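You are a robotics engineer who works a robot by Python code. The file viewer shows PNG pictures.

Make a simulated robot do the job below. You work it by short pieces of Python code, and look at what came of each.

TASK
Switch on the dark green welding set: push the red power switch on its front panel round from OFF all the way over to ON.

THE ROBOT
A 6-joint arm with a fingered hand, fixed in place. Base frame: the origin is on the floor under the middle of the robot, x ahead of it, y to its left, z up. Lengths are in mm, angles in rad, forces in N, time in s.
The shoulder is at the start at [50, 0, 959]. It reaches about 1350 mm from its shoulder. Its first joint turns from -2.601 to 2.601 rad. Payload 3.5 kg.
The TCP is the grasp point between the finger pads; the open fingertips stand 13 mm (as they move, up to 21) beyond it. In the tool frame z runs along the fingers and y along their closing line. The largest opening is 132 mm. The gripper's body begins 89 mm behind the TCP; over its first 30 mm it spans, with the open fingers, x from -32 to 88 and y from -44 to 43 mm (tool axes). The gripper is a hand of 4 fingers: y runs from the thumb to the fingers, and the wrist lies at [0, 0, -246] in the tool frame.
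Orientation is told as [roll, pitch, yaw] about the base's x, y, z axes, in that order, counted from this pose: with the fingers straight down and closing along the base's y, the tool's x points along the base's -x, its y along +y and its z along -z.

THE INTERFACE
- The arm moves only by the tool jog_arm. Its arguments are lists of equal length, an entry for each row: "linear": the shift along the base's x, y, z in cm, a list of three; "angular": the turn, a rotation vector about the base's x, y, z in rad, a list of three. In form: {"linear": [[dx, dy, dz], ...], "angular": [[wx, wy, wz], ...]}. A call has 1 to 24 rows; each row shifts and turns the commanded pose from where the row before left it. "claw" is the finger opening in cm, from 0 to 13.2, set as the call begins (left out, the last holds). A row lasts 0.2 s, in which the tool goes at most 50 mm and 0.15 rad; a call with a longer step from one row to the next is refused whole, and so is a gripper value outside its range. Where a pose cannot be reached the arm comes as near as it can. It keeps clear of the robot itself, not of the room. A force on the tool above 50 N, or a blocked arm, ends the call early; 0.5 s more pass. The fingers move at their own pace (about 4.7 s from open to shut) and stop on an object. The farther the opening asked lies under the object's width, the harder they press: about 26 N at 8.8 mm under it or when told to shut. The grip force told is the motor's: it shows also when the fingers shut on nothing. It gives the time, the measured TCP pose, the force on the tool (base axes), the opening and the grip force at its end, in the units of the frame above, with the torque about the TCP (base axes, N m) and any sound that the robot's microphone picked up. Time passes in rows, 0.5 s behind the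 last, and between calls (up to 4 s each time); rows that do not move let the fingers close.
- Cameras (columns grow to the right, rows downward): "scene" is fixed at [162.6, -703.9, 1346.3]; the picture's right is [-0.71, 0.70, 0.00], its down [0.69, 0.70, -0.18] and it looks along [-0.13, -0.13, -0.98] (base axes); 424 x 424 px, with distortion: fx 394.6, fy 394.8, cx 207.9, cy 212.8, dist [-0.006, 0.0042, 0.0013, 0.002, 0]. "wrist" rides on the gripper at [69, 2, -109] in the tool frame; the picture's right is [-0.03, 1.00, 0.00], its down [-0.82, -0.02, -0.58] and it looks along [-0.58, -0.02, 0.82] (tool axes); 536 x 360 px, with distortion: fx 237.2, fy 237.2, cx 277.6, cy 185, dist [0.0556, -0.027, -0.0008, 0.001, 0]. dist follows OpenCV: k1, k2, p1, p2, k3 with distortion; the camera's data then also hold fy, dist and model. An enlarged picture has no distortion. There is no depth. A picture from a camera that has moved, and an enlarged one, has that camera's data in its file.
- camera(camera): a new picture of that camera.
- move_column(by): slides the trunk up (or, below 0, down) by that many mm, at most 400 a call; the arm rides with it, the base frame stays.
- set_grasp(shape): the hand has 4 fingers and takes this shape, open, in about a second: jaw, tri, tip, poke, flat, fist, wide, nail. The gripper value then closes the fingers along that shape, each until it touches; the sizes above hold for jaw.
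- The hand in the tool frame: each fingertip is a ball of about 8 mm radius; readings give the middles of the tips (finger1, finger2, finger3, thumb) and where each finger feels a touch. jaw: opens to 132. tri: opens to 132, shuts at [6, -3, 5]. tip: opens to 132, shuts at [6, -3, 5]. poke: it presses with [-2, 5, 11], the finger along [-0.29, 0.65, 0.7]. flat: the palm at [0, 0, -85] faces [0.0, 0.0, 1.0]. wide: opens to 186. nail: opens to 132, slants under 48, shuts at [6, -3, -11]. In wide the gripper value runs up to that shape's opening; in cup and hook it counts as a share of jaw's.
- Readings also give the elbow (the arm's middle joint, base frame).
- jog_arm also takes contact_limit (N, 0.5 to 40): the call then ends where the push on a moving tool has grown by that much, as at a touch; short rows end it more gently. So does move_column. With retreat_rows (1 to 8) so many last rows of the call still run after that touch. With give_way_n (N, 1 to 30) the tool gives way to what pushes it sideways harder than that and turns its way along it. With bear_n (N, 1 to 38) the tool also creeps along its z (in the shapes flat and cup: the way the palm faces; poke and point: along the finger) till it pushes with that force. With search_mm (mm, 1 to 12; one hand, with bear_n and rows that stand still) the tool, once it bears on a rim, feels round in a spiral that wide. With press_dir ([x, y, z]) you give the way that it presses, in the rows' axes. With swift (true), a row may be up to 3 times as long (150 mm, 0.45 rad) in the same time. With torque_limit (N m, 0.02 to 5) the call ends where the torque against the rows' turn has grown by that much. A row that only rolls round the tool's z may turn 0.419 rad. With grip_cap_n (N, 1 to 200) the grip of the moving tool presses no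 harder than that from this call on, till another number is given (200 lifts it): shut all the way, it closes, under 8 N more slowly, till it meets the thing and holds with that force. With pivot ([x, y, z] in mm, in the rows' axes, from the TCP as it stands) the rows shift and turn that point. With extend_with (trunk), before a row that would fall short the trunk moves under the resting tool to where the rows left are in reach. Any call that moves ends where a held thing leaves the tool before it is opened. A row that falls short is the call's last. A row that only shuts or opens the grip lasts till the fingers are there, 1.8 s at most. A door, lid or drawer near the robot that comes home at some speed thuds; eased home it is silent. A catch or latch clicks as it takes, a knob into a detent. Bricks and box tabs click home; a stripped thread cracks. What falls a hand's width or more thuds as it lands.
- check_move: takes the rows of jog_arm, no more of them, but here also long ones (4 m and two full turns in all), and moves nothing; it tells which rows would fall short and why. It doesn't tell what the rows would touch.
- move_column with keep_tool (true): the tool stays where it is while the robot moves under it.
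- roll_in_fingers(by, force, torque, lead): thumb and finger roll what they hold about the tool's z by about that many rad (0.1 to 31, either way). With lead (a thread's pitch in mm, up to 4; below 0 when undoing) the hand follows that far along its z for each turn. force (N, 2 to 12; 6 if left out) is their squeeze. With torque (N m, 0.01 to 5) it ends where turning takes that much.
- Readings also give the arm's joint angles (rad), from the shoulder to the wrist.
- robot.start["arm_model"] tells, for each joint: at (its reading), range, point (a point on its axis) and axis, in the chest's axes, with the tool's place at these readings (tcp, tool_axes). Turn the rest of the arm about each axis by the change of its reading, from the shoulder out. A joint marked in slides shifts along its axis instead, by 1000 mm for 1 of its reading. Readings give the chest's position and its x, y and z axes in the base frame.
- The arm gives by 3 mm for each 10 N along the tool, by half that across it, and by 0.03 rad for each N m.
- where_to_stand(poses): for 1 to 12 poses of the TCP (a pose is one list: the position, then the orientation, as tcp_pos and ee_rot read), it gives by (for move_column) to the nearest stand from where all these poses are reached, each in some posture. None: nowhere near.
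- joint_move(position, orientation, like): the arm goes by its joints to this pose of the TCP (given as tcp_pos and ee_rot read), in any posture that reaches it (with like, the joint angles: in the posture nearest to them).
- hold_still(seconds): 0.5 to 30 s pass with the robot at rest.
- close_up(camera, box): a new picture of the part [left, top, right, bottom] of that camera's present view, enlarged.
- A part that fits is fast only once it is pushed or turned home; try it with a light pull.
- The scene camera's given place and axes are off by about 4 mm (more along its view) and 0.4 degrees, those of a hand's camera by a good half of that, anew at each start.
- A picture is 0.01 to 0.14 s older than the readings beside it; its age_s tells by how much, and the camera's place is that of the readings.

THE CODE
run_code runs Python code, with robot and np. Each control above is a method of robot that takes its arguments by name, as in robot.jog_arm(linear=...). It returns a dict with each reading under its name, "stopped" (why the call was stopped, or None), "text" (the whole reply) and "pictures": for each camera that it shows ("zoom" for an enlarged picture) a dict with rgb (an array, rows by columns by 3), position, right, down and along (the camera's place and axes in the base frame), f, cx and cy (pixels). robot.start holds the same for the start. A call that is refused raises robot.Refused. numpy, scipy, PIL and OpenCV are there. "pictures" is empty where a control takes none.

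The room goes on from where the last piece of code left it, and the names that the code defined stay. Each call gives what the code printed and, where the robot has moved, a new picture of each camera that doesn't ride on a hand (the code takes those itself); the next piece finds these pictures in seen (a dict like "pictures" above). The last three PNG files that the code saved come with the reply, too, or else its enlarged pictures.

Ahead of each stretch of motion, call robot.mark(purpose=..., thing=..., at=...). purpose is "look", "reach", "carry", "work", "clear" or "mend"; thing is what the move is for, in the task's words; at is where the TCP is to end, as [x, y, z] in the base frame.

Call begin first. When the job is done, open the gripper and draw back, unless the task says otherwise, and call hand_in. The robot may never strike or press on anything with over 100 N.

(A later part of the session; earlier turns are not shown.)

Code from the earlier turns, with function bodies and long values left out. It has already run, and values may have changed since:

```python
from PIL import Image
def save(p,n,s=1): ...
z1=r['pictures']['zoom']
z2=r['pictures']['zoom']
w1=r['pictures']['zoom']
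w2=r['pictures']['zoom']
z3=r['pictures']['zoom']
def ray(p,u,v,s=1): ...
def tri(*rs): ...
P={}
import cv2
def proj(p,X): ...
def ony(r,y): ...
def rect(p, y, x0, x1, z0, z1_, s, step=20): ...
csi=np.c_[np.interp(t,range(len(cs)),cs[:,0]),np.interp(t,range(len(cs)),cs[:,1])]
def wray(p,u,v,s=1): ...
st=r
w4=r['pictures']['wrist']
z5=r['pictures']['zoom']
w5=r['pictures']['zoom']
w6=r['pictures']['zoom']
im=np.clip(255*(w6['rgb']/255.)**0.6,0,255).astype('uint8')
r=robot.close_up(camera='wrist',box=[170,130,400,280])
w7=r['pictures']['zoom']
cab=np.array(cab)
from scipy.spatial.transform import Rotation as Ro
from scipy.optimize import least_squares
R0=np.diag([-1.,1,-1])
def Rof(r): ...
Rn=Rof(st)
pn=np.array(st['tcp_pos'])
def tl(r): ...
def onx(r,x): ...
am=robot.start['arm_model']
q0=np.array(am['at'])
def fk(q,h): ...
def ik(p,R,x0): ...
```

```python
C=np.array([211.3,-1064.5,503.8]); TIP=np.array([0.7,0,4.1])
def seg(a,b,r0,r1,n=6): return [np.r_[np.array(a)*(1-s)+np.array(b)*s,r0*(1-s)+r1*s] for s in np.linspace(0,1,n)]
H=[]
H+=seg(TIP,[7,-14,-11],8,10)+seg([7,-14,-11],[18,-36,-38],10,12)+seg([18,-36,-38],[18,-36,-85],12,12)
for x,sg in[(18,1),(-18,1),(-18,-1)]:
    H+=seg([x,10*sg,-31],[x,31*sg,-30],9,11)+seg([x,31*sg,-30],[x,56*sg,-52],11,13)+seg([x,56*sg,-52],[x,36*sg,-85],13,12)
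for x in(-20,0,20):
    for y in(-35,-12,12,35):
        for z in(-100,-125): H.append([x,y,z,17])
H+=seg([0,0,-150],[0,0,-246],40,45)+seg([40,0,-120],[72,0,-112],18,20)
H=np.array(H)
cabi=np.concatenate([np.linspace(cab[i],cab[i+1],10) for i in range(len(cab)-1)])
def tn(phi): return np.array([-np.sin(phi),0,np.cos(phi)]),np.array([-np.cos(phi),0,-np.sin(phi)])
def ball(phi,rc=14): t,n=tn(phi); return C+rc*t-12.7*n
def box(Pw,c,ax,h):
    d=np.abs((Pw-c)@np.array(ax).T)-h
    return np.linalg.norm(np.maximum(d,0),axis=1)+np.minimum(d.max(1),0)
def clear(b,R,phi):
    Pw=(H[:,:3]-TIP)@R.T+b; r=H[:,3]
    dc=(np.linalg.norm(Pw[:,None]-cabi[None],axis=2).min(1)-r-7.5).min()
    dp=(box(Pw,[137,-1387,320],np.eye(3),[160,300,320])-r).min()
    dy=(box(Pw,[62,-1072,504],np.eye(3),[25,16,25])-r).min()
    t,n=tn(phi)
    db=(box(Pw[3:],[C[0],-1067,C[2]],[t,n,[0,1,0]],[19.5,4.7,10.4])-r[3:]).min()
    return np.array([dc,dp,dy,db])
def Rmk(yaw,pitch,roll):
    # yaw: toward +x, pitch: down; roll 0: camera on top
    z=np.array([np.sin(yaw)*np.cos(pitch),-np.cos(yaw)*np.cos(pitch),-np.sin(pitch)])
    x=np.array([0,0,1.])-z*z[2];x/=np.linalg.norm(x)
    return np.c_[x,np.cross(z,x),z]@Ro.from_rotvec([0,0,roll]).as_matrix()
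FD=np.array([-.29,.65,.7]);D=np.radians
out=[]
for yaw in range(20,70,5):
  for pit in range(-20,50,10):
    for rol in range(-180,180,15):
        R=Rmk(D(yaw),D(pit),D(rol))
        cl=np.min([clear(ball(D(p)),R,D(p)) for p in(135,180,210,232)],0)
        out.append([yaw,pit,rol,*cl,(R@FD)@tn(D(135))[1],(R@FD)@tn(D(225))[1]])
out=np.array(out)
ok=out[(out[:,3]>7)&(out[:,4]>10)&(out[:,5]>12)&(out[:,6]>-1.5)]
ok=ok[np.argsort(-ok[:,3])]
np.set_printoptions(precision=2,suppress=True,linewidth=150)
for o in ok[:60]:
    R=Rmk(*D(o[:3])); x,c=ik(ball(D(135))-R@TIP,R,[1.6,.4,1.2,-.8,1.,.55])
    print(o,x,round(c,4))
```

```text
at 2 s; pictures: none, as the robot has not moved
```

```python
sc=np.minimum.reduce([out[:,3],out[:,4]-3,out[:,5]-6,out[:,6]*3+9])
for o in out[np.argsort(-sc)[:40]]:
    R=Rmk(*D(o[:3])); x,c=ik(ball(D(135))-R@TIP,R,[1.6,.4,1.2,-.8,1.,.55])
    print(o,x,round(c,4))
```

```text
[ 55.    10.   -90.     5.34  12.36  17.28  -0.53  -0.02   0.71] [ 1.64  0.45  1.37 -1.03 -1.47  0.55] 0.0
[ 55.    10.   -75.     3.68   6.89  11.86  -0.86  -0.03   0.57] [ 1.64  0.45  1.37 -1.03 -1.2   0.55] 0.0
[ 60.     0.   -90.    10.61  12.36   9.09  -1.39  -0.13   0.79] [ 1.65  0.46  1.57 -1.13 -1.57  0.5 ] 0.0
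[  55.      0.   -105.      3.04    9.69   11.01   -0.85   -0.14    0.86] [ 1.64  0.44  1.57 -1.03 -1.83  0.5 ] 0.0
[ 55.     0.   -90.     6.69  14.5   18.24  -2.08  -0.17   0.75] [ 1.64  0.44  1.57 -1.03 -1.57  0.5 ] 0.0
[ 50.    10.   -90.     2.47  14.5   26.14  -1.2   -0.06   0.67] [ 1.62  0.43  1.35 -0.94 -1.44  0.55] 0.0
[ 60.    20.   -90.     4.39   6.03   8.46   0.89   0.17   0.7 ] [ 1.64  0.47  1.19 -1.14 -1.4   0.59] 0.0
[  55.    -10.   -105.      5.01    6.89   15.07   -2.19   -0.29    0.86] [ 1.64  0.45  1.77 -1.03 -1.94  0.46] 0.0
[ 60.    10.   -90.     8.18   9.4    8.41   0.13   0.02   0.76] [ 1.65  0.46  1.38 -1.13 -1.49  0.55] 0.0
[ 55.    20.   -90.     2.02   8.48  17.5    1.06   0.13   0.65] [ 1.63  0.45  1.17 -1.05 -1.36  0.59] 0.0
[ 50.    20.   -75.     1.91   6.6   25.2    0.26   0.06   0.45] [ 1.61  0.43  1.14 -0.96 -1.05  0.59] 0.0
[  50.    -10.   -105.      1.35   10.3    23.73   -2.68   -0.32    0.83] [ 1.62  0.43  1.79 -0.94 -1.96  0.46] 0.0
[ 50.     0.   -90.     2.8   14.5   27.32  -2.77  -0.21   0.71] [ 1.63  0.43  1.57 -0.93 -1.57  0.5 ] 0.0
[ 60.   -10.   -90.     7.88   9.4    8.84  -2.85  -0.29   0.79] [ 1.65  0.46  1.76 -1.13 -1.65  0.46] 0.0
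[ 55.     0.   -75.     0.41   9.69  10.73  -2.55  -0.17   0.61] [ 1.64  0.44  1.57 -1.03 -1.31  0.5 ] 0.0
[ 55.    20.   -75.     5.57   3.41  17.03   0.8    0.11   0.51] [ 1.63  0.45  1.17 -1.05 -1.1   0.59] 0.0
[  60.    -10.   -105.      8.63    3.52    6.02   -1.75   -0.27    0.88] [ 1.65  0.46  1.76 -1.13 -1.92  0.46] 0.0
[  55.     10.   -105.      0.01   11.89   12.35    0.57    0.02    0.83] [ 1.64  0.45  1.37 -1.03 -1.73  0.55] 0.0
[ 50.    20.   -90.    -0.29  10.96  26.49   0.44   0.08   0.61] [ 1.61  0.43  1.14 -0.96 -1.31  0.59] 0.0
[ 50.    10.   -75.    -0.36  10.3   20.41  -1.45  -0.08   0.52] [ 1.62  0.43  1.35 -0.94 -1.18  0.55] 0.0
[  50.      0.   -105.     -0.39   13.44   20.11   -1.43   -0.17    0.83] [ 1.63  0.43  1.57 -0.93 -1.83  0.5 ] 0.0
[ 45.    10.   -90.    -0.4   14.5   34.94  -1.85  -0.11   0.62] [ 1.61  0.41  1.33 -0.84 -1.41  0.55] 0.0
[ 55.    30.   -90.    -0.46   4.23  19.43  -0.9    0.27   0.57] [ 1.61  0.46  0.97 -1.08 -1.26  0.63] 0.0
[ 60.    30.   -90.     1.29   2.32  10.46  -1.21   0.32   0.62] [ 1.62  0.48  0.99 -1.16 -1.32  0.63] 0.0
[ 45.    30.   -75.    -0.93   3.42  36.08   0.44   0.13   0.31] [ 1.58  0.43  0.89 -0.92 -0.86  0.63] 0.0
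[  55.    -20.   -105.      5.59    3.41   18.4    -3.46   -0.44    0.83] [ 1.63  0.45  1.98 -1.05 -2.04  0.42] 0.0
[ 45.     0.   -90.    -1.09  14.5   36.31  -3.46  -0.25   0.66] [ 1.61  0.41  1.57 -0.83 -1.57  0.5 ] 0.0
[  55.      0.   -120.     -1.42    5.1     5.19    0.53   -0.07    0.94] [ 1.64  0.44  1.57 -1.03 -2.09  0.5 ] 0.0
[ 55.   -10.   -90.     4.66  12.36  17.6   -3.48  -0.32   0.75] [ 1.64  0.45  1.77 -1.03 -1.68  0.46] 0.0
[ 55.    10.   -60.    -1.15   1.09   4.8   -0.27   0.     0.41] [ 1.64  0.45  1.37 -1.03 -0.94  0.55] 0.0
[  55.    -10.   -120.     -0.46    1.09    7.08   -0.83   -0.22    0.94] [ 1.64  0.45  1.77 -1.03 -2.2   0.46] 0.0
[ 50.    30.   -90.    -2.12   6.19  27.55  -0.75   0.22   0.52] [ 1.6   0.45  0.94 -1.   -1.19  0.63] 0.0
[ 60.    10.   -75.     7.69   3.52   3.84  -0.24   0.02   0.62] [ 1.65  0.46  1.38 -1.13 -1.23  0.55] 0.0
[ 45.    20.   -75.    -2.24   9.64  32.68  -0.26   0.     0.4 ] [ 1.6   0.42  1.11 -0.87 -1.    0.59] 0.0
[  45.    -10.   -105.     -2.36   13.72   31.39   -3.2    -0.35    0.8 ] [ 1.61  0.41  1.81 -0.84 -1.99  0.46] 0.0
[  50.    -20.   -105.      1.75    6.6    26.06   -3.82   -0.46    0.81] [ 1.61  0.43  2.   -0.96 -2.09  0.42] 0.0
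[ 45.    20.   -90.    -2.49  13.44  35.39  -0.17   0.03   0.56] [ 1.6   0.42  1.11 -0.87 -1.26  0.59] 0.0
[  60.     20.   -105.     -0.59    9.22    3.12   -0.7     0.21    0.81] [ 1.64  0.47  1.19 -1.14 -1.67  0.59] 0.0
[ 60.   -10.   -75.     0.18   7.88   3.07  -3.52  -0.27   0.68] [ 1.65  0.46  1.76 -1.13 -1.39  0.46] 0.0
[  60.     10.   -105.      3.27    7.88    3.07    1.15    0.05    0.86] [ 1.65  0.46  1.38 -1.13 -1.75  0.55] 0.0
at 2 s; pictures: none, as the robot has not moved
```

```python
for phs in [(135,),(185,),(232,)]:
    o2=[]
    for yaw in range(30,80,5):
      for pit in (0,10,15,20,30,40):
        for rol in range(-180,180,10):
            R=Rmk(D(yaw),D(pit),D(rol))
            cl=np.min([clear(ball(D(p)),R,D(p)) for p in phs],0)
            o2.append([yaw,pit,rol,*cl,(R@FD)@tn(D(phs[0]))[1]])
    o2=np.array(o2)
    sc=np.minimum.reduce([o2[:,3],o2[:,4]-1,o2[:,5]-6,o2[:,6]*3+15])
    print(phs); print(o2[np.argsort(-sc)[:6]])
    m=o2[:,2]>0; print(o2[m][np.argsort(-sc[m])[:4]])
```

```text
(135,)
[[  50.     15.   -100.     21.01   14.5    22.8     0.22    0.04]
 [  50.     20.   -100.     19.     14.5    22.43    0.99    0.12]
 [  40.     20.   -100.     13.51   14.5    34.65   -0.27    0.02]
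 [  45.     15.   -100.     18.07   14.5    29.25   -0.44   -0.  ]
 [  35.     10.     90.     13.61   14.5    24.26   10.98    0.94]
 [  45.     20.   -100.     16.24   14.5    28.62    0.35    0.07]]
[[35.    0.   80.   14.89 14.5  26.33 10.1   0.87]
 [35.   10.   90.   13.61 14.5  24.26 10.98  0.94]
 [35.   15.   90.   14.79 14.5  22.65 11.05  0.95]
 [35.   20.   90.   13.96 14.5  22.22 11.05  0.95]]
(185,)
[[  50.      0.    -90.     16.35   14.5    29.95    4.28    0.41]
 [  55.      0.    -90.     20.19   14.5    20.69    4.98    0.46]
 [  50.     10.    -90.     17.1    14.5    29.13    5.      0.47]
 [  50.      0.   -100.     16.4    14.5    28.24    5.34    0.48]
 [  45.     10.    -90.     14.26   14.5    38.07    4.22    0.41]
 [  50.     10.   -100.     13.34   14.5    25.75    6.02    0.56]]
[[ 40.     0.    80.     8.55  14.5   15.3    5.55   0.52]
 [ 40.    10.    90.     9.05  14.5   13.26   5.61   0.52]
 [ 40.    20.   100.     6.7   14.49  13.18   5.64   0.53]
 [ 40.     0.    90.     6.55  14.5   14.61   6.75   0.61]]
(232,)
[[  60.      0.    -90.     10.61   12.36   20.23    6.88    0.8 ]
 [  60.     10.    -90.      8.18    9.4    20.09    3.58    0.75]
 [  60.      0.   -100.      8.08    7.94   18.6     4.75    0.86]
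 [  55.      0.    -90.      6.69   14.5    28.78    6.66    0.76]
 [  60.     15.    -90.      6.27    7.76   19.06    2.08    0.71]
 [  60.      0.    -80.      6.15    7.94   14.75    8.07    0.72]]
[[ 60.     0.   120.    -2.63   2.99   4.88   1.69   0.22]
 [ 45.     0.    80.    -2.93  14.5    3.94  -5.65  -0.16]
 [ 45.     0.    90.    -3.15  14.5    3.18  -4.25  -0.08]
 [ 60.     0.   130.    -3.87   0.03   4.85   2.47   0.32]]
at 2 s; pictures: none, as the robot has not moved
```

```python
def pose_for(b,yaw,roll,h):
    pit=0.2
    for _ in range(8):
        R=Rmk(yaw,pit,roll); w=b+R@(np.array([0,0,-246.3])-TIP)
        pit+=(h-w[2])/250/np.cos(pit)
    R=Rmk(yaw,pit,roll); return b-R@TIP,R
for h in(558.3,535,515):
    for ph in(135,185,225,232):
        best=max([(min((cl:=clear(ball(D(ph)),pose_for(ball(D(ph)),D(y),D(ro),h)[1],D(ph)))[0],cl[1]-1,cl[2]-6,cl[3]*3+15),y,ro,tuple(cl.round(1))) for y in range(44,66,2) for ro in range(-110,-70,4)])
        print(h,ph,best[1:3],np.array(best[3]))
print('connector',tri(ray(z1,388,230),wray(w4,275,283,2)))
pre=ball(D(135))-6*tn(D(135))[1]+np.array([-40,45,2])
p,R=pose_for(pre,D(50),D(-96),558.3)
x1,c=ik(p,R,[1.64,.45,1.37,-1.03,-1.47,.55]);print(p,x1,c)
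x0=np.array([q0[0],q0[2]+q0[3],q0[4],q0[5],q0[6],.5583])
prev=None
for s in np.linspace(0,1,13):
    x=x0+(x1-x0)*s; pp,RR=fk([x[0],0,x[1]/2,x[1]/2,*x[2:5]],x[5]*1000)
    print(pp,clear(pp+RR@TIP,RR,D(135)),None if prev is None else round(Ro.from_matrix(RR@prev.T).magnitude(),2));prev=RR
```

```text
558.3 135 (52, -94) [24.9 14.5 22.9 -0.3]
558.3 185 (44, -86) [13.7 14.5 38.2  4.1]
558.3 225 (52, -82) [ 7.4  8.5 31.7  5.8]
558.3 232 (54, -82) [ 6.3  7.4 30.3  3.2]
535 135 (50, -106) [22.  14.5 19.5 -0.3]
535 185 (52, -94) [16.4 14.5 25.4  5.7]
535 225 (58, -90) [ 8.6 10.1 22.   5.7]
535 232 (60, -90) [ 7.6  8.9 19.9  3.2]
515 135 (48, -110) [20.8 14.1 20.7 -0.8]
515 185 (54, -94) [19.3 14.5 21.9  5.7]
515 225 (58, -90) [10.3 11.6 21.9  7.3]
515 232 (60, -90) [ 9.4 10.4 20.   4.5]
connector (array([   37.13, -1005.79,   278.06]), [1.6, 1.6])
[  144.66 -1017.46   510.  ] [ 1.68  0.39  1.33 -0.99 -1.54  0.56] 2.440631148573295e-22
[-139.4 -660.5  312. ] [405.55 370.35 378.21 464.58] None
[-110.46 -696.29  313.8 ] [360.52 340.88 342.13 423.7 ] 0.4
[ -81.02 -731.21  319.18] [325.64 315.98 314.77 387.75] 0.39
[ -51.6  -765.12  328.01] [300.05 276.56 276.28 360.66] 0.39
[ -22.7  -797.91  340.09] [265.4  236.5  227.7  324.64] 0.38
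[   5.21 -829.5   355.16] [236.03 212.38 193.38 285.11] 0.37
[  31.71 -859.84  372.87] [200.05 187.68 175.16 252.92] 0.37
[  56.41 -888.93  392.84] [164.86 155.83 133.57 219.96] 0.36
[  79.01 -916.8   414.62] [132.34 133.16 102.24 178.17] 0.36
[  99.26 -943.5   437.74] [103.9  108.2   77.2  144.47] 0.35
[ 117.   -969.11  461.68] [ 81.95  90.24  59.24 119.61] 0.34
[ 132.13 -993.73  485.94] [68.7  76.61 47.15 87.68] 0.34
[  144.66 -1017.46   510.  ] [57.46 59.5  37.08 61.09] 0.33
at 2 s; pictures: none, as the robot has not moved
```

```python
robot.mark(purpose='reach',thing='red power switch',at=[round(v) for v in p])
r=robot.move_column(by=-400);print(r['text']);st=r
h=r['chest position'][2]
def rows(poses,st):
    pc=np.array(st['tcp_pos']);Rc=Rof(st);L=[];A=[]
    for pp,RR in poses:
        L.append(((pp-pc)/10).tolist());A.append(Ro.from_matrix(RR@Rc.T).as_rotvec().tolist());pc,Rc=pp,RR
    return dict(linear=L,angular=A)
p,R=pose_for(pre,D(50),D(-94),h)
x1,c=ik(p,R,x1); x0[5]=h/1000
v=np.array([.35,.7]+[1]*19+[.8,.5,.25]);ss=np.cumsum(v)/v.sum()
poses=[]
for s in ss:
    x=x0+(x1-x0)*s; poses.append(fk([x[0],0,x[1]/2,x[1]/2,*x[2:5]],x[5]*1000))
rw=rows(poses,st);print(np.linalg.norm(rw['angular'],axis=1).max(),np.linalg.norm(rw['linear'],axis=1).max())
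ck=robot.check_move(**rw);print(ck['text'])
if r['stopped'] is None and 'would fall short' not in ck['text']:
    r=robot.jog_arm(**rw,swift=True);print(r['text']);st=r
    print(p,Ro.from_matrix(Rof(st)@R.T).as_rotvec())
    r=robot.camera(camera='wrist'); w8=r['pictures']['wrist']; save(w8,'a.png',2)
```

```text
time: 6.5
tcp_pos: [-139.6, -660.0, 311.8]
ee_rot: [0.001, 0.001, 0.0]
ft_force: [0.0, -0.1, 0.6]
moment: [0.02, 0.0, -0.01]
finger_gap: 0.1
grip_force: 0.1
shape: poke
fingertips: [[18.6, 10.3, -32.5], [-18.5, 10.2, -33.5], [-18.4, -10.7, -33.0], [0.4, -0.8, 5.0]]
joint angles: [1.85, 0.0, 0.066, 0.141, 0.0, -1.571, 2.862]
elbow: [-112.6, -563.7, 559.5]
trunk travel left (down, up): [-224.0, 746.0]
chest position: [-0.2, -0.5, 557.1]
chest axes: [[1.0, 0.0, 0.0], [0.0, 1.0, 0.0], [0.0, 0.0, 1.0]]
0.21864940908248934 2.5638986180380594
every row is in reach
fingertips at the last pose, as now bent (base frame): [[134.0, -984.0, 526.0], [111.0, -1012.0, 528.0], [107.0, -1010.0, 507.0], [149.0, -1021.0, 509.0]]
time: 11.6
tcp_pos: [143.8, -1020.2, 509.7]
ee_rot: [1.375, -0.068, -2.259]
ft_force: [0.6, 0.5, 0.4]
moment: [0.02, 0.02, -0.02]
finger_gap: 0.1
grip_force: 0.1
shape: poke
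fingertips: [[18.6, 10.3, -32.5], [-18.5, 10.2, -33.5], [-18.4, -10.7, -33.0], [0.4, -0.8, 5.0]]
joint angles: [1.676, 0.0, 0.162, 0.225, 1.337, -0.986, -1.511]
elbow: [-29.6, -763.1, 559.3]
joints allow a turn about the tool's z of: [4.363, -1.396]
trunk travel left (down, up): [-224.0, 746.0]
chest position: [-0.2, -0.5, 556.7]
chest axes: [[1.0, 0.0, 0.0], [0.0, 1.0, 0.0], [0.0, 0.0, 1.0]]
[  144.65 -1017.45   509.96] [ 0.  0. -0.]
at 12 s; pictures: scene, a.png
```

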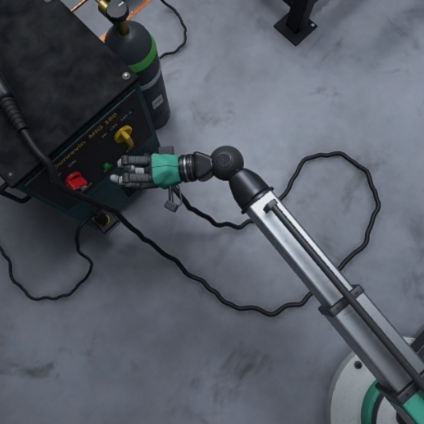

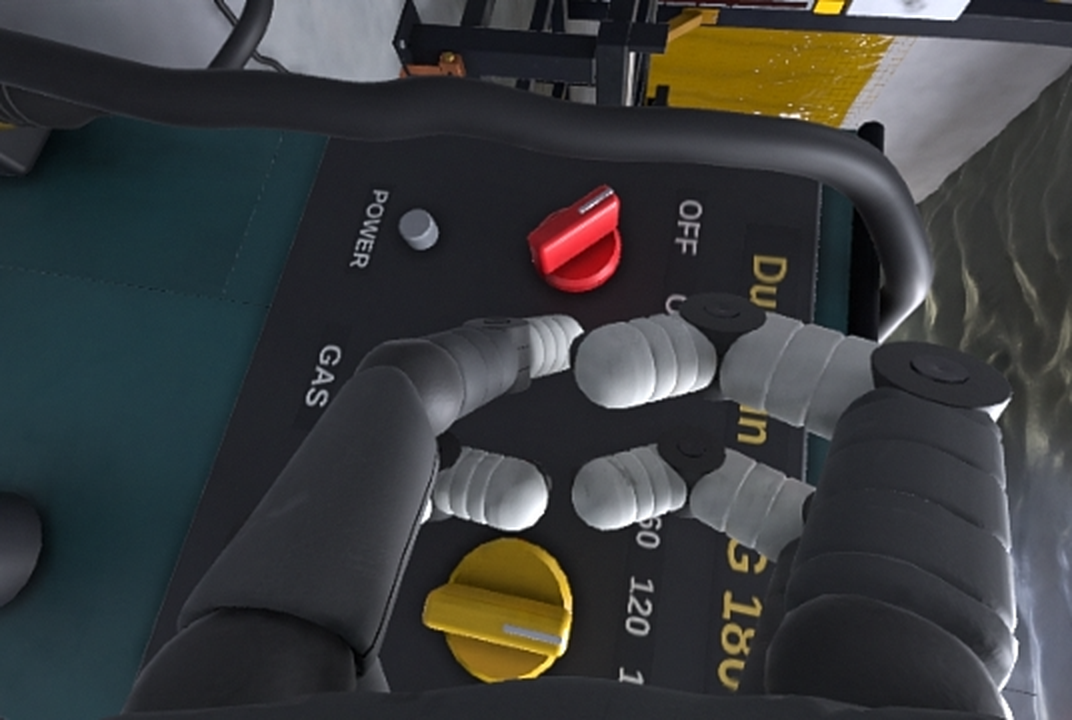

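```python
r=robot.close_up(camera='wrist',box=[190,80,360,193]); w9=r['pictures']['zoom']
def over(p,pts,n,s=2):
    im=np.array(Image.fromarray(p['rgb'].astype('uint8')).resize((p['rgb'].shape[1]*s,p['rgb'].shape[0]*s),Image.LANCZOS))
    for X in pts:
        X=np.array(X);u,v=proj(p,X[:3]);c=(int(round((u+.5)*s-.5)),int(round((v+.5)*s-.5)))
        cv2.circle(im,c,2,(0,255,255),-1)
        if len(X)>3: cv2.circle(im,c,int(X[3]*p['f']*s/((X[:3]-p['position'])@p['along'])),(0,255,255),1)
    Image.fromarray(im).save(n)
def tips(st): return np.array(st['tcp_pos'])+np.array(st['fingertips'])@Rof(st).T
pts=list(P.values())+[np.r_[t,8] for t in tips(st)]
over(w9,pts,'a.png')
r=robot.close_up(camera='scene',box=[58,130,148,220]); z6=r['pictures']['zoom']; over(z6,pts,'b.png')
r=robot.close_up(camera='wrist',box=[190,240,360,353]); w10=r['pictures']['zoom'];over(w10,pts,'c.png')
print(tips(st))
```

```text
[[  133.22  -986.03   524.82]
 [  108.94 -1013.98   527.44]
 [  105.35 -1012.71   506.88]
 [  147.65 -1023.     507.92]]
at 12 s; pictures: a.png, b.png, c.png
```

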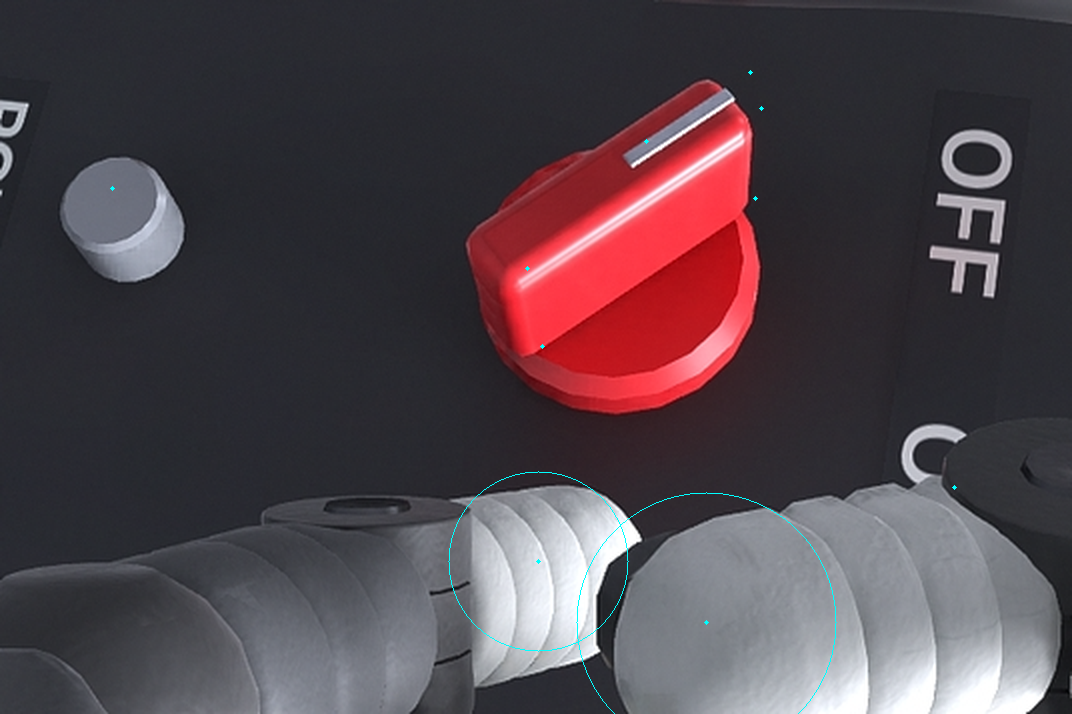

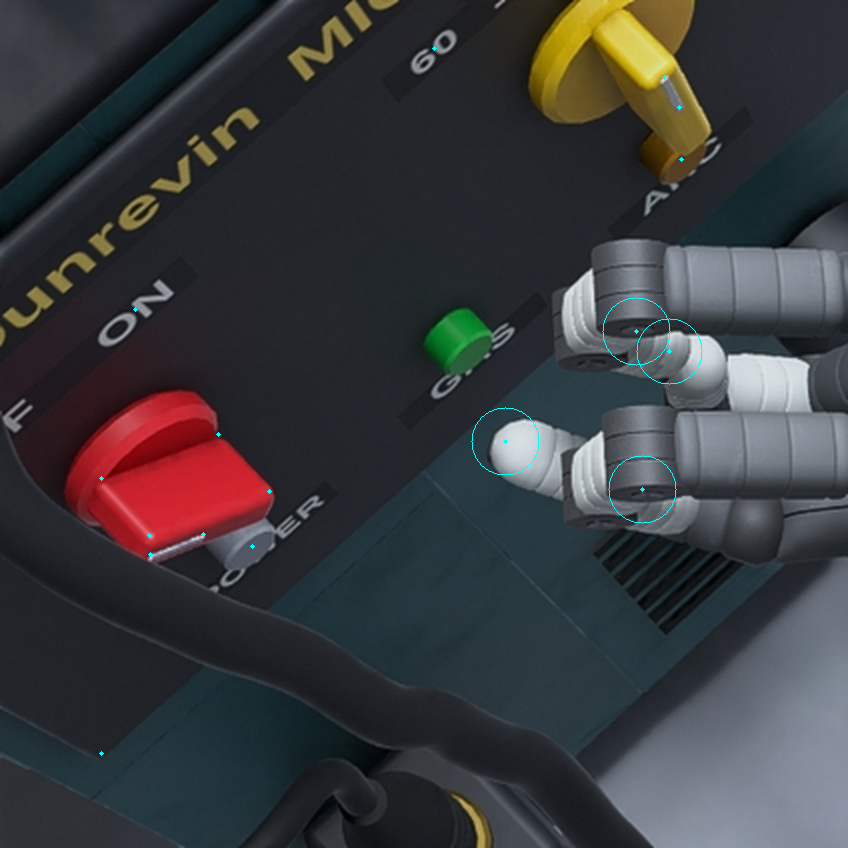

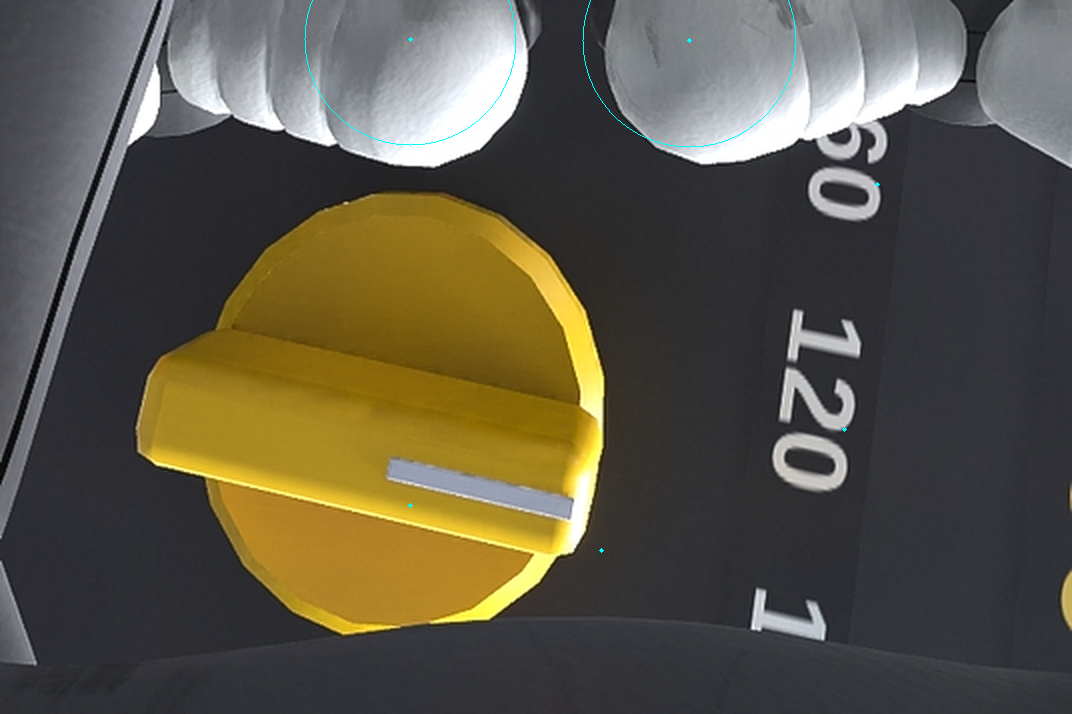

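```python
obs={
'ON':[(z2,165,111,1),(w2,330,260,2)],
'60':[(z3,216,399,2),(w2,172,92,2)],
'120':[(z3,322,306,2),(w1,142,621,2),(w10,817,402,2)],
'180':[(z3,440,203,2),(w1,57,533,2)],
'corner':[(z3,763,397,2),(w1,493,3,2)],
'arc':[(z3,513,530,2),(w1,505,303,2)],
'mark top':[(z3,492,432,2),(w1,324,523,2),(w10,573,509,2)],
'mark bot':[(z3,511,470,2),(w1,378,474,2),(w10,389,468,2)],
'G':[(z3,168,318,2),(w2,59,187,2)],
'mark a':[(z2,439,673,2.5),(w5,540,467,2),(w9,729,93,2)],
'mark b':[(z2,523,640,2.5),(w5,551,374,2),(w9,628,161,2)],
'lamp':[(z2,602,658,2.5),(w5,683,39,2),(w9,112,201,2)],
'root tail':[(z2,547,477,2.5),(w5,427,256,2),(w9,530,354,2)],
'pl corner':[(z2,360,992,2.5),(w5,932,44,2)],
}
T=tips(st)
known=[(T[3],(w9,556,574,2)),(T[0],(w9,742,640,2)),(T[1],(w10,708,58,2)),(T[2],(w10,425,60,2)),(T[3],(z6,520,450,2))]
names=list(obs)
def resid(X,o,x):
    p=o[0]; e=x[:6] if p['position'][2]>1300 else x[6:12]
    B=np.array([p['right'],p['down'],p['along']])
    c=Ro.from_rotvec(e[3:]).apply(B@(X-p['position'])-e[:3])
    u=(o[1]+.5)/o[3]-.5;v=(o[2]+.5)/o[3]-.5
    return np.array([c[0]-(u-p['cx'])/p['f']*c[2],c[1]-(v-p['cy'])/p['f']*c[2]])
def F(x):
    R_=[x[:12]/np.array([3,3,5,.006,.006,.006,1.8,1.8,3,.004,.004,.004])]
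    for i,n in enumerate(names):
        for o in obs[n]: R_.append(resid(x[12+3*i:15+3*i],o,x)/.5)
    for X,o in known: R_.append(resid(X,o,x)/1.)
    return np.concatenate(R_)
s=least_squares(F,np.r_[np.zeros(12),np.concatenate([P[n] for n in names])],x_scale='jac')
print(s.cost,s.x[:3],np.degrees(s.x[3:6]),s.x[6:9],np.degrees(s.x[9:12]))
sd=np.sqrt(np.diag(np.linalg.inv(s.jac.T@s.jac)))
Q={n:s.x[12+3*i:15+3*i] for i,n in enumerate(names)}
for i,n in enumerate(names): print(n,Q[n],Q[n]-P[n],sd[12+3*i:15+3*i])
```

```text
6.964840246864607 [-1.25 -1.06 -0.43] [-0.08  0.2   0.05] [-1.53 -1.1  -0.48] [-0.09 -0.08  0.05]
ON [  189.91 -1093.89   546.95] [ 2.59 -5.92 -3.56] [0.72 1.14 0.85]
60 [  100.23 -1093.16   547.52] [ 1.97 -6.23 -3.71] [0.62 1.03 0.85]
120 [   73.35 -1093.29   546.91] [ 1.85 -6.42 -3.88] [0.53 0.89 0.65]
180 [   42.86 -1093.1    547.34] [ 1.51 -6.47 -3.76] [0.62 1.02 0.9 ]
corner [   -7.13 -1094.8    359.79] [ 1.11 -7.88 -7.22] [0.63 1.46 1.48]
arc [   64.51 -1084.67   423.13] [ 1.88 -6.96 -5.92] [0.6  1.19 1.12]
mark top [   64.41 -1062.35   521.69] [ 1.85 -6.49 -4.66] [0.48 0.85 0.65]
mark bot [   64.43 -1062.27   502.91] [ 1.76 -6.58 -4.83] [0.47 0.87 0.67]
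G [   98.7  -1093.65   584.  ] [ 1.85 -6.03 -3.05] [0.65 1.01 0.8 ]
mark a [  227.32 -1062.53   512.76] [ 2.83 -5.77 -4.06] [0.74 1.08 0.68]
mark b [  216.05 -1062.37   501.65] [ 2.72 -5.84 -4.2 ] [0.71 1.08 0.7 ]
lamp [  213.94 -1083.48   424.71] [ 2.96 -6.19 -4.96] [0.75 1.27 0.93]
root tail [  198.   -1083.52   490.03] [ 2.81 -5.99 -4.27] [0.65 1.12 0.71]
pl corner [  285.13 -1094.48   360.81] [ 3.73 -6.56 -6.16] [1.07 1.51 1.37]
at 12 s; pictures: none, as the robot has not moved
```

```python
C=np.array([214.1,-1070.3,499.7]); TIP=np.array([0.5,-0.5,4.7])
cabi=cabi+[2.8,-5.4,-4.2]
def clear(b,R,phi):
    Pw=(H[:,:3]-TIP)@R.T+b; r=H[:,3]
    dc=(np.linalg.norm(Pw[:,None]-cabi[None],axis=2).min(1)-r-7.5).min()
    dp=(box(Pw,[139,-1393.5,316],np.eye(3),[160,300,320])-r).min()
    dy=(box(Pw,[64.4,-1078,500],np.eye(3),[25,16,25])-r).min()
    t,n=tn(phi)
    db=(box(Pw[3:],[C[0],-1073,C[2]],[t,n,[0,1,0]],[19.5,4.7,10.4])-r[3:]).min()
    return np.array([dc,dp,dy,db])
print('cable in wrist view',[np.round(np.array(proj(w8,c))*2) for c in cabi[50:110:10]])
h=(np.array(st['tcp_pos'])+Rof(st)@[0,0,-246.3])[2];print(h)
b0=tips(st)[3]; b1=ball(D(135),13.5)-4*tn(D(135))[1]
poses=[]
for s_ in [.08,.22,.38,.54,.69,.82,.92,.98,1]:
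    b=b0+(b1-b0)*s_; poses.append(pose_for(b,D(50+2*s_),D(-94),h)); print(b,clear(b,poses[-1][1],D(135)))
for ph in range(135,240,10):
    f=min(1,(ph-135)/90);b=ball(D(ph),13.5);print(ph,b,clear(b,pose_for(b,D(52+2*f),D(-94+11*f),h)[1],D(ph)))
rw=rows(poses,st);ck=robot.check_move(**rw);print(ck['text'])
if 'would fall short' not in ck['text']:
    robot.mark(purpose='reach',thing='red power switch',at=[round(v) for v in poses[-1][0]])
    r=robot.jog_arm(**rw,contact_limit=5);print(r['text']);st=r
    print(tips(st)[3],b1)
    pts=list(Q.values())+[np.r_[t,8] for t in tips(st)]
    r=robot.close_up(camera='wrist',box=[170,80,400,233]); w11=r['pictures']['zoom'];over(w11,pts,'a.png')
    r=robot.close_up(camera='scene',box=[45,135,135,225]); z7=r['pictures']['zoom']; over(z7,[],'b.png')
```

```text
cable in wrist view [array([722., 143.]), array([657., 136.]), array([584., 129.]), array([503., 115.]), array([413., 110.]), array([317., 110.])]
557.5063588237015
[  151.25 -1026.78   507.44] [57.98 59.21 37.41 61.01]
[  157.57 -1033.41   506.61] [51.83 52.59 34.21 51.95]
[  164.78 -1040.97   505.66] [45.64 45.02 31.24 41.62]
[  172.   -1048.54   504.7 ] [40.61 37.45 28.68 31.37]
[  178.76 -1055.64   503.81] [37.25 30.35 27.04 21.89]
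[  184.63 -1061.79   503.03] [35.09 24.2  25.12 13.89]
[  189.14 -1066.52   502.44] [31.78 19.47 23.9   8.06]
[  191.84 -1069.35   502.08] [29.07 16.63 23.47  4.87]
[  192.75 -1070.3    501.96] [28.21 15.68 23.01  3.89]
135 [  195.57 -1070.3    499.13] [24.73 15.53 23.62  0.21]
145 [  195.95 -1070.3    495.93] [24.12 14.6  23.48  1.66]
155 [  196.88 -1070.3    492.83] [23.03 13.68 23.18  2.99]
165 [  198.34 -1070.3    489.95] [21.54 12.79 22.8   4.19]
175 [  200.27 -1070.3    487.36] [19.66 11.95 22.89  5.23]
185 [  202.62 -1070.3    485.14] [17.56 11.15 23.43  6.02]
195 [  205.33 -1070.3    483.37] [15.23 10.4  24.39  6.53]
205 [  208.3 -1070.3   482.1] [12.84  9.71 25.7   6.77]
215 [  211.44 -1070.3    481.36] [10.48  9.09 27.27  6.75]
225 [  214.67 -1070.3    481.17] [ 8.26  8.52 29.02  6.15]
235 [  217.87 -1070.3    481.55] [ 5.44  8.56 31.43  2.77]
every row is in reach
fingertips at the last pose, as now bent (base frame): [[178.0, -1032.0, 520.0], [156.0, -1061.0, 523.0], [151.0, -1059.0, 501.0], [194.0, -1069.0, 503.0]]
time: 14.7
tcp_pos: [191.3, -1065.6, 505.2]
ee_rot: [1.353, -0.068, -2.219]
ft_force: [0.1, -0.6, -0.1]
moment: [-0.04, 0.0, -0.02]
finger_gap: 0.1
grip_force: 0.0
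shape: poke
fingertips: [[18.6, 10.3, -32.5], [-18.5, 10.2, -33.5], [-18.4, -10.7, -33.0], [0.4, -0.8, 5.0]]
joint angles: [1.623, 0.0, 0.188, 0.25, 1.307, -0.977, -1.491]
elbow: [6.0, -815.7, 556.9]
joints allow a turn about the tool's z of: [4.363, -1.396]
trunk travel left (down, up): [-224.0, 746.0]
chest position: [-0.2, -0.5, 556.7]
chest axes: [[1.0, 0.0, 0.0], [0.0, 1.0, 0.0], [0.0, 0.0, 1.0]]
[  195.22 -1068.23   503.32] [  192.75 -1070.3    501.96]
at 15 s; pictures: scene, a.png, b.png
```

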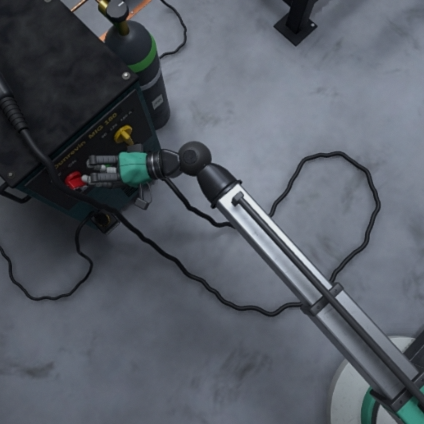

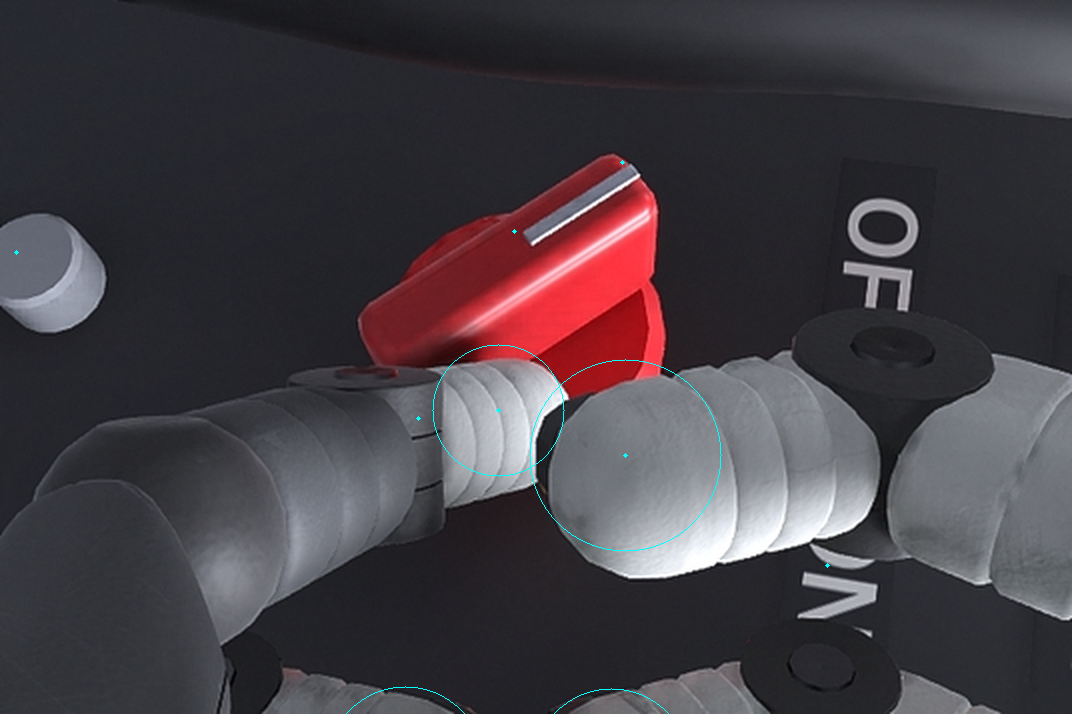

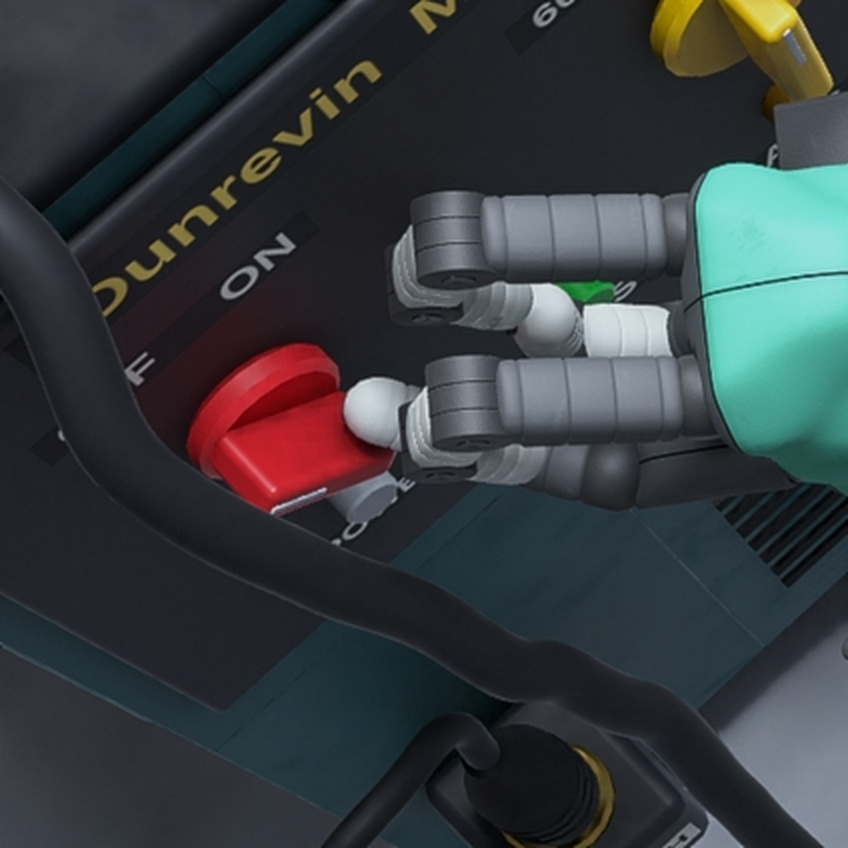

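```python
base=dict(st); base['tcp_pos']=np.array(st['tcp_pos'])+[-1.0,0.4,-0.6]
poses=[]
for ph in np.linspace(135,225,13):
    f=(ph-135)/90; poses.append(pose_for(ball(D(ph),13.5),D(52+2*f),D(-94+11*f),h))
rw=rows(poses,base);ck=robot.check_move(**rw);print(ck['text'])
if 'would fall short' not in ck['text']:
    robot.mark(purpose='work',thing='red power switch',at=[round(v) for v in poses[-1][0]])
    r=robot.jog_arm(**rw,contact_limit=20);print(r['text']);st=r
    print(tips(st)[3],ball(D(225),13.5))
    r=robot.close_up(camera='wrist',box=[130,40,430,240]); w12=r['pictures']['zoom'];over(w12,[],'a.png')
    r=robot.close_up(camera='scene',box=[45,135,135,225]); z8=r['pictures']['zoom']; over(z8,[],'b.png')
```

```text
every row is in reach
fingertips at the last pose, as now bent (base frame): [[198.0, -1039.0, 505.0], [176.0, -1067.0, 501.0], [172.0, -1061.0, 480.0], [214.0, -1071.0, 481.0]]
time: 18.0
tcp_pos: [210.1, -1070.0, 482.5]
ee_rot: [1.256, 0.115, -2.23]
ft_force: [0.6, 0.3, -0.8]
moment: [-0.02, -0.01, 0.02]
finger_gap: 0.1
grip_force: 0.1
shape: poke
fingertips: [[18.6, 10.3, -32.5], [-18.5, 10.2, -33.5], [-18.4, -10.7, -33.0], [-0.5, 1.3, 5.2]]
touch: [-, -, -, [3.6, 6.4, 6.7]]
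joint angles: [1.602, 0.0, 0.195, 0.257, 1.201, -1.011, -1.244]
elbow: [24.0, -830.5, 560.3]
joints allow a turn about the tool's z of: [4.189, -1.745]
trunk travel left (down, up): [-224.0, 746.0]
chest position: [-0.2, -0.5, 556.7]
chest axes: [[1.0, 0.0, 0.0], [0.0, 1.0, 0.0001], [0.0, -0.0001, 1.0]]
heard: click
[  214.05 -1073.63   482.07] [  214.67 -1070.3    481.17]
at 18 s; pictures: scene, a.png, b.png
```

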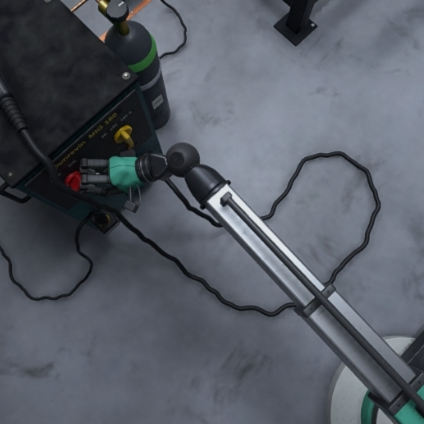

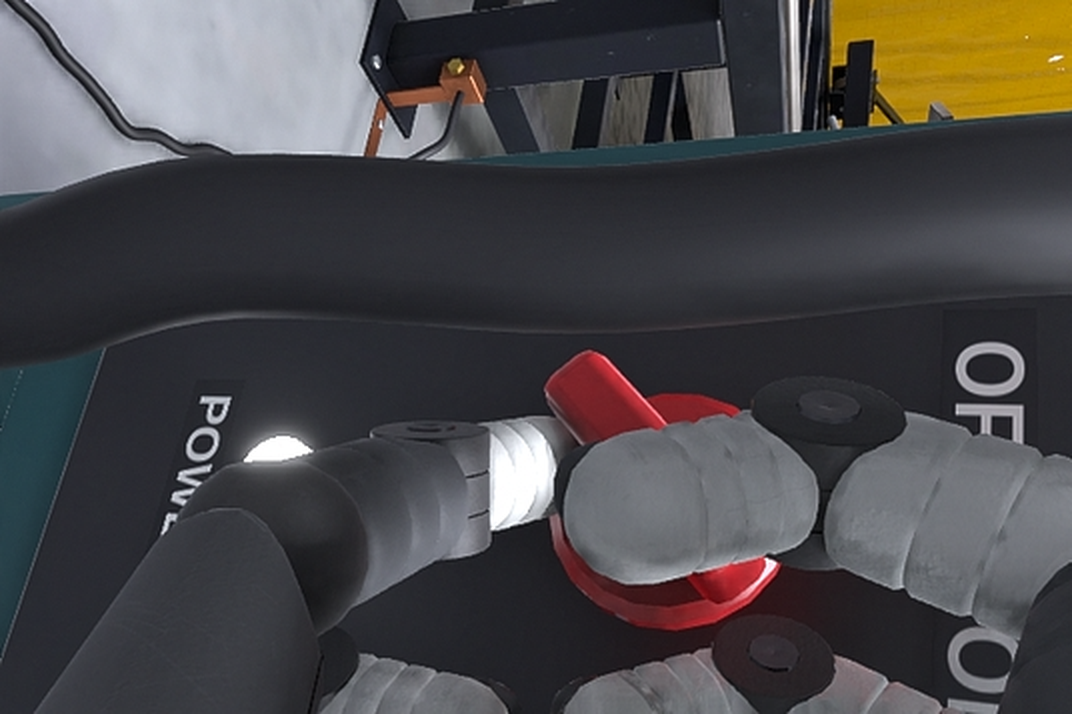

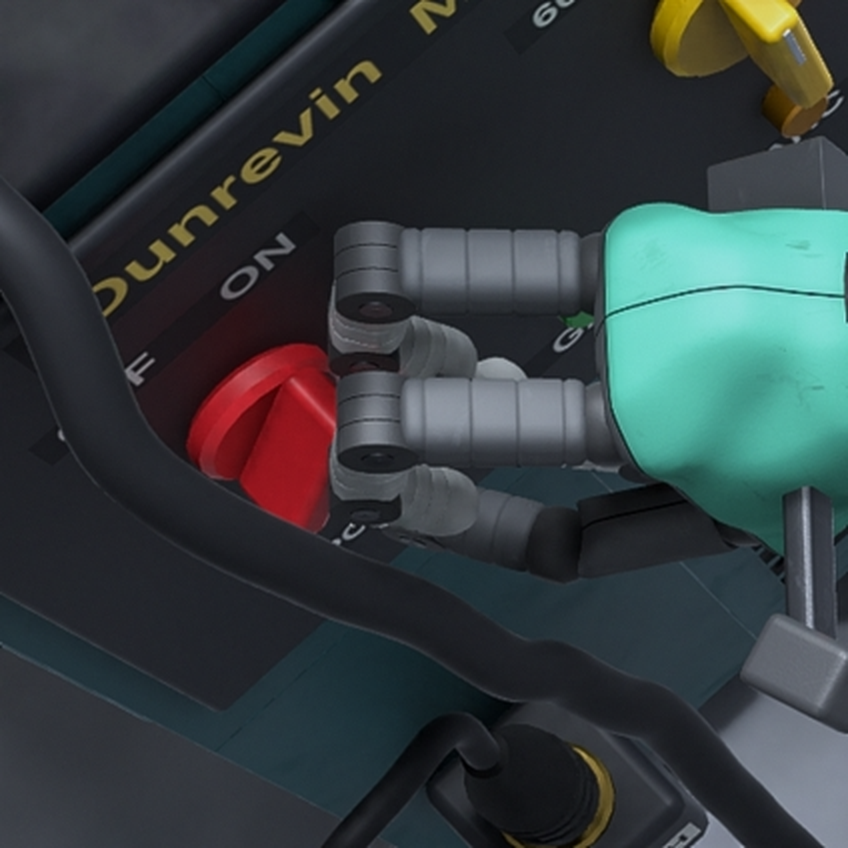

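```python
def corr(p):
    e=s.x[:6] if p['position'][2]>1300 else s.x[6:12]
    B=np.array([p['right'],p['down'],p['along']]); q=dict(p)
    q['position']=p['position']+B.T@e[:3]; q['right'],q['down'],q['along']=Ro.from_rotvec(e[3:]).as_matrix()@B
    return q
r=robot.close_up(camera='wrist',box=[260,125,370,225]); w13=corr(r['pictures']['zoom'])
r=robot.close_up(camera='scene',box=[45,145,115,215]); z9=corr(r['pictures']['zoom'])
def rr(p,y,phi):
    im=rect(p,y,184,244,470,530,10,10); t,n=tn(D(phi))
    for o in(-4.7,4.7):
        a=C+25*t+o*n;b=C-25*t+o*n
        cv2.line(im,(int((244-a[0])*10),int((530-a[2])*10)),(int((244-b[0])*10),int((530-b[2])*10)),(0,255,255))
    return im
Image.fromarray(np.hstack([rr(corr(w11),-1064,135),rr(w13,-1064,225)])).save('a.png')
Image.fromarray(np.hstack([rr(corr(z2),-1083.5,135),rr(z9,-1083.5,225)])).save('b.png')
```

```text
at 18 s; pictures: a.png, b.png
```

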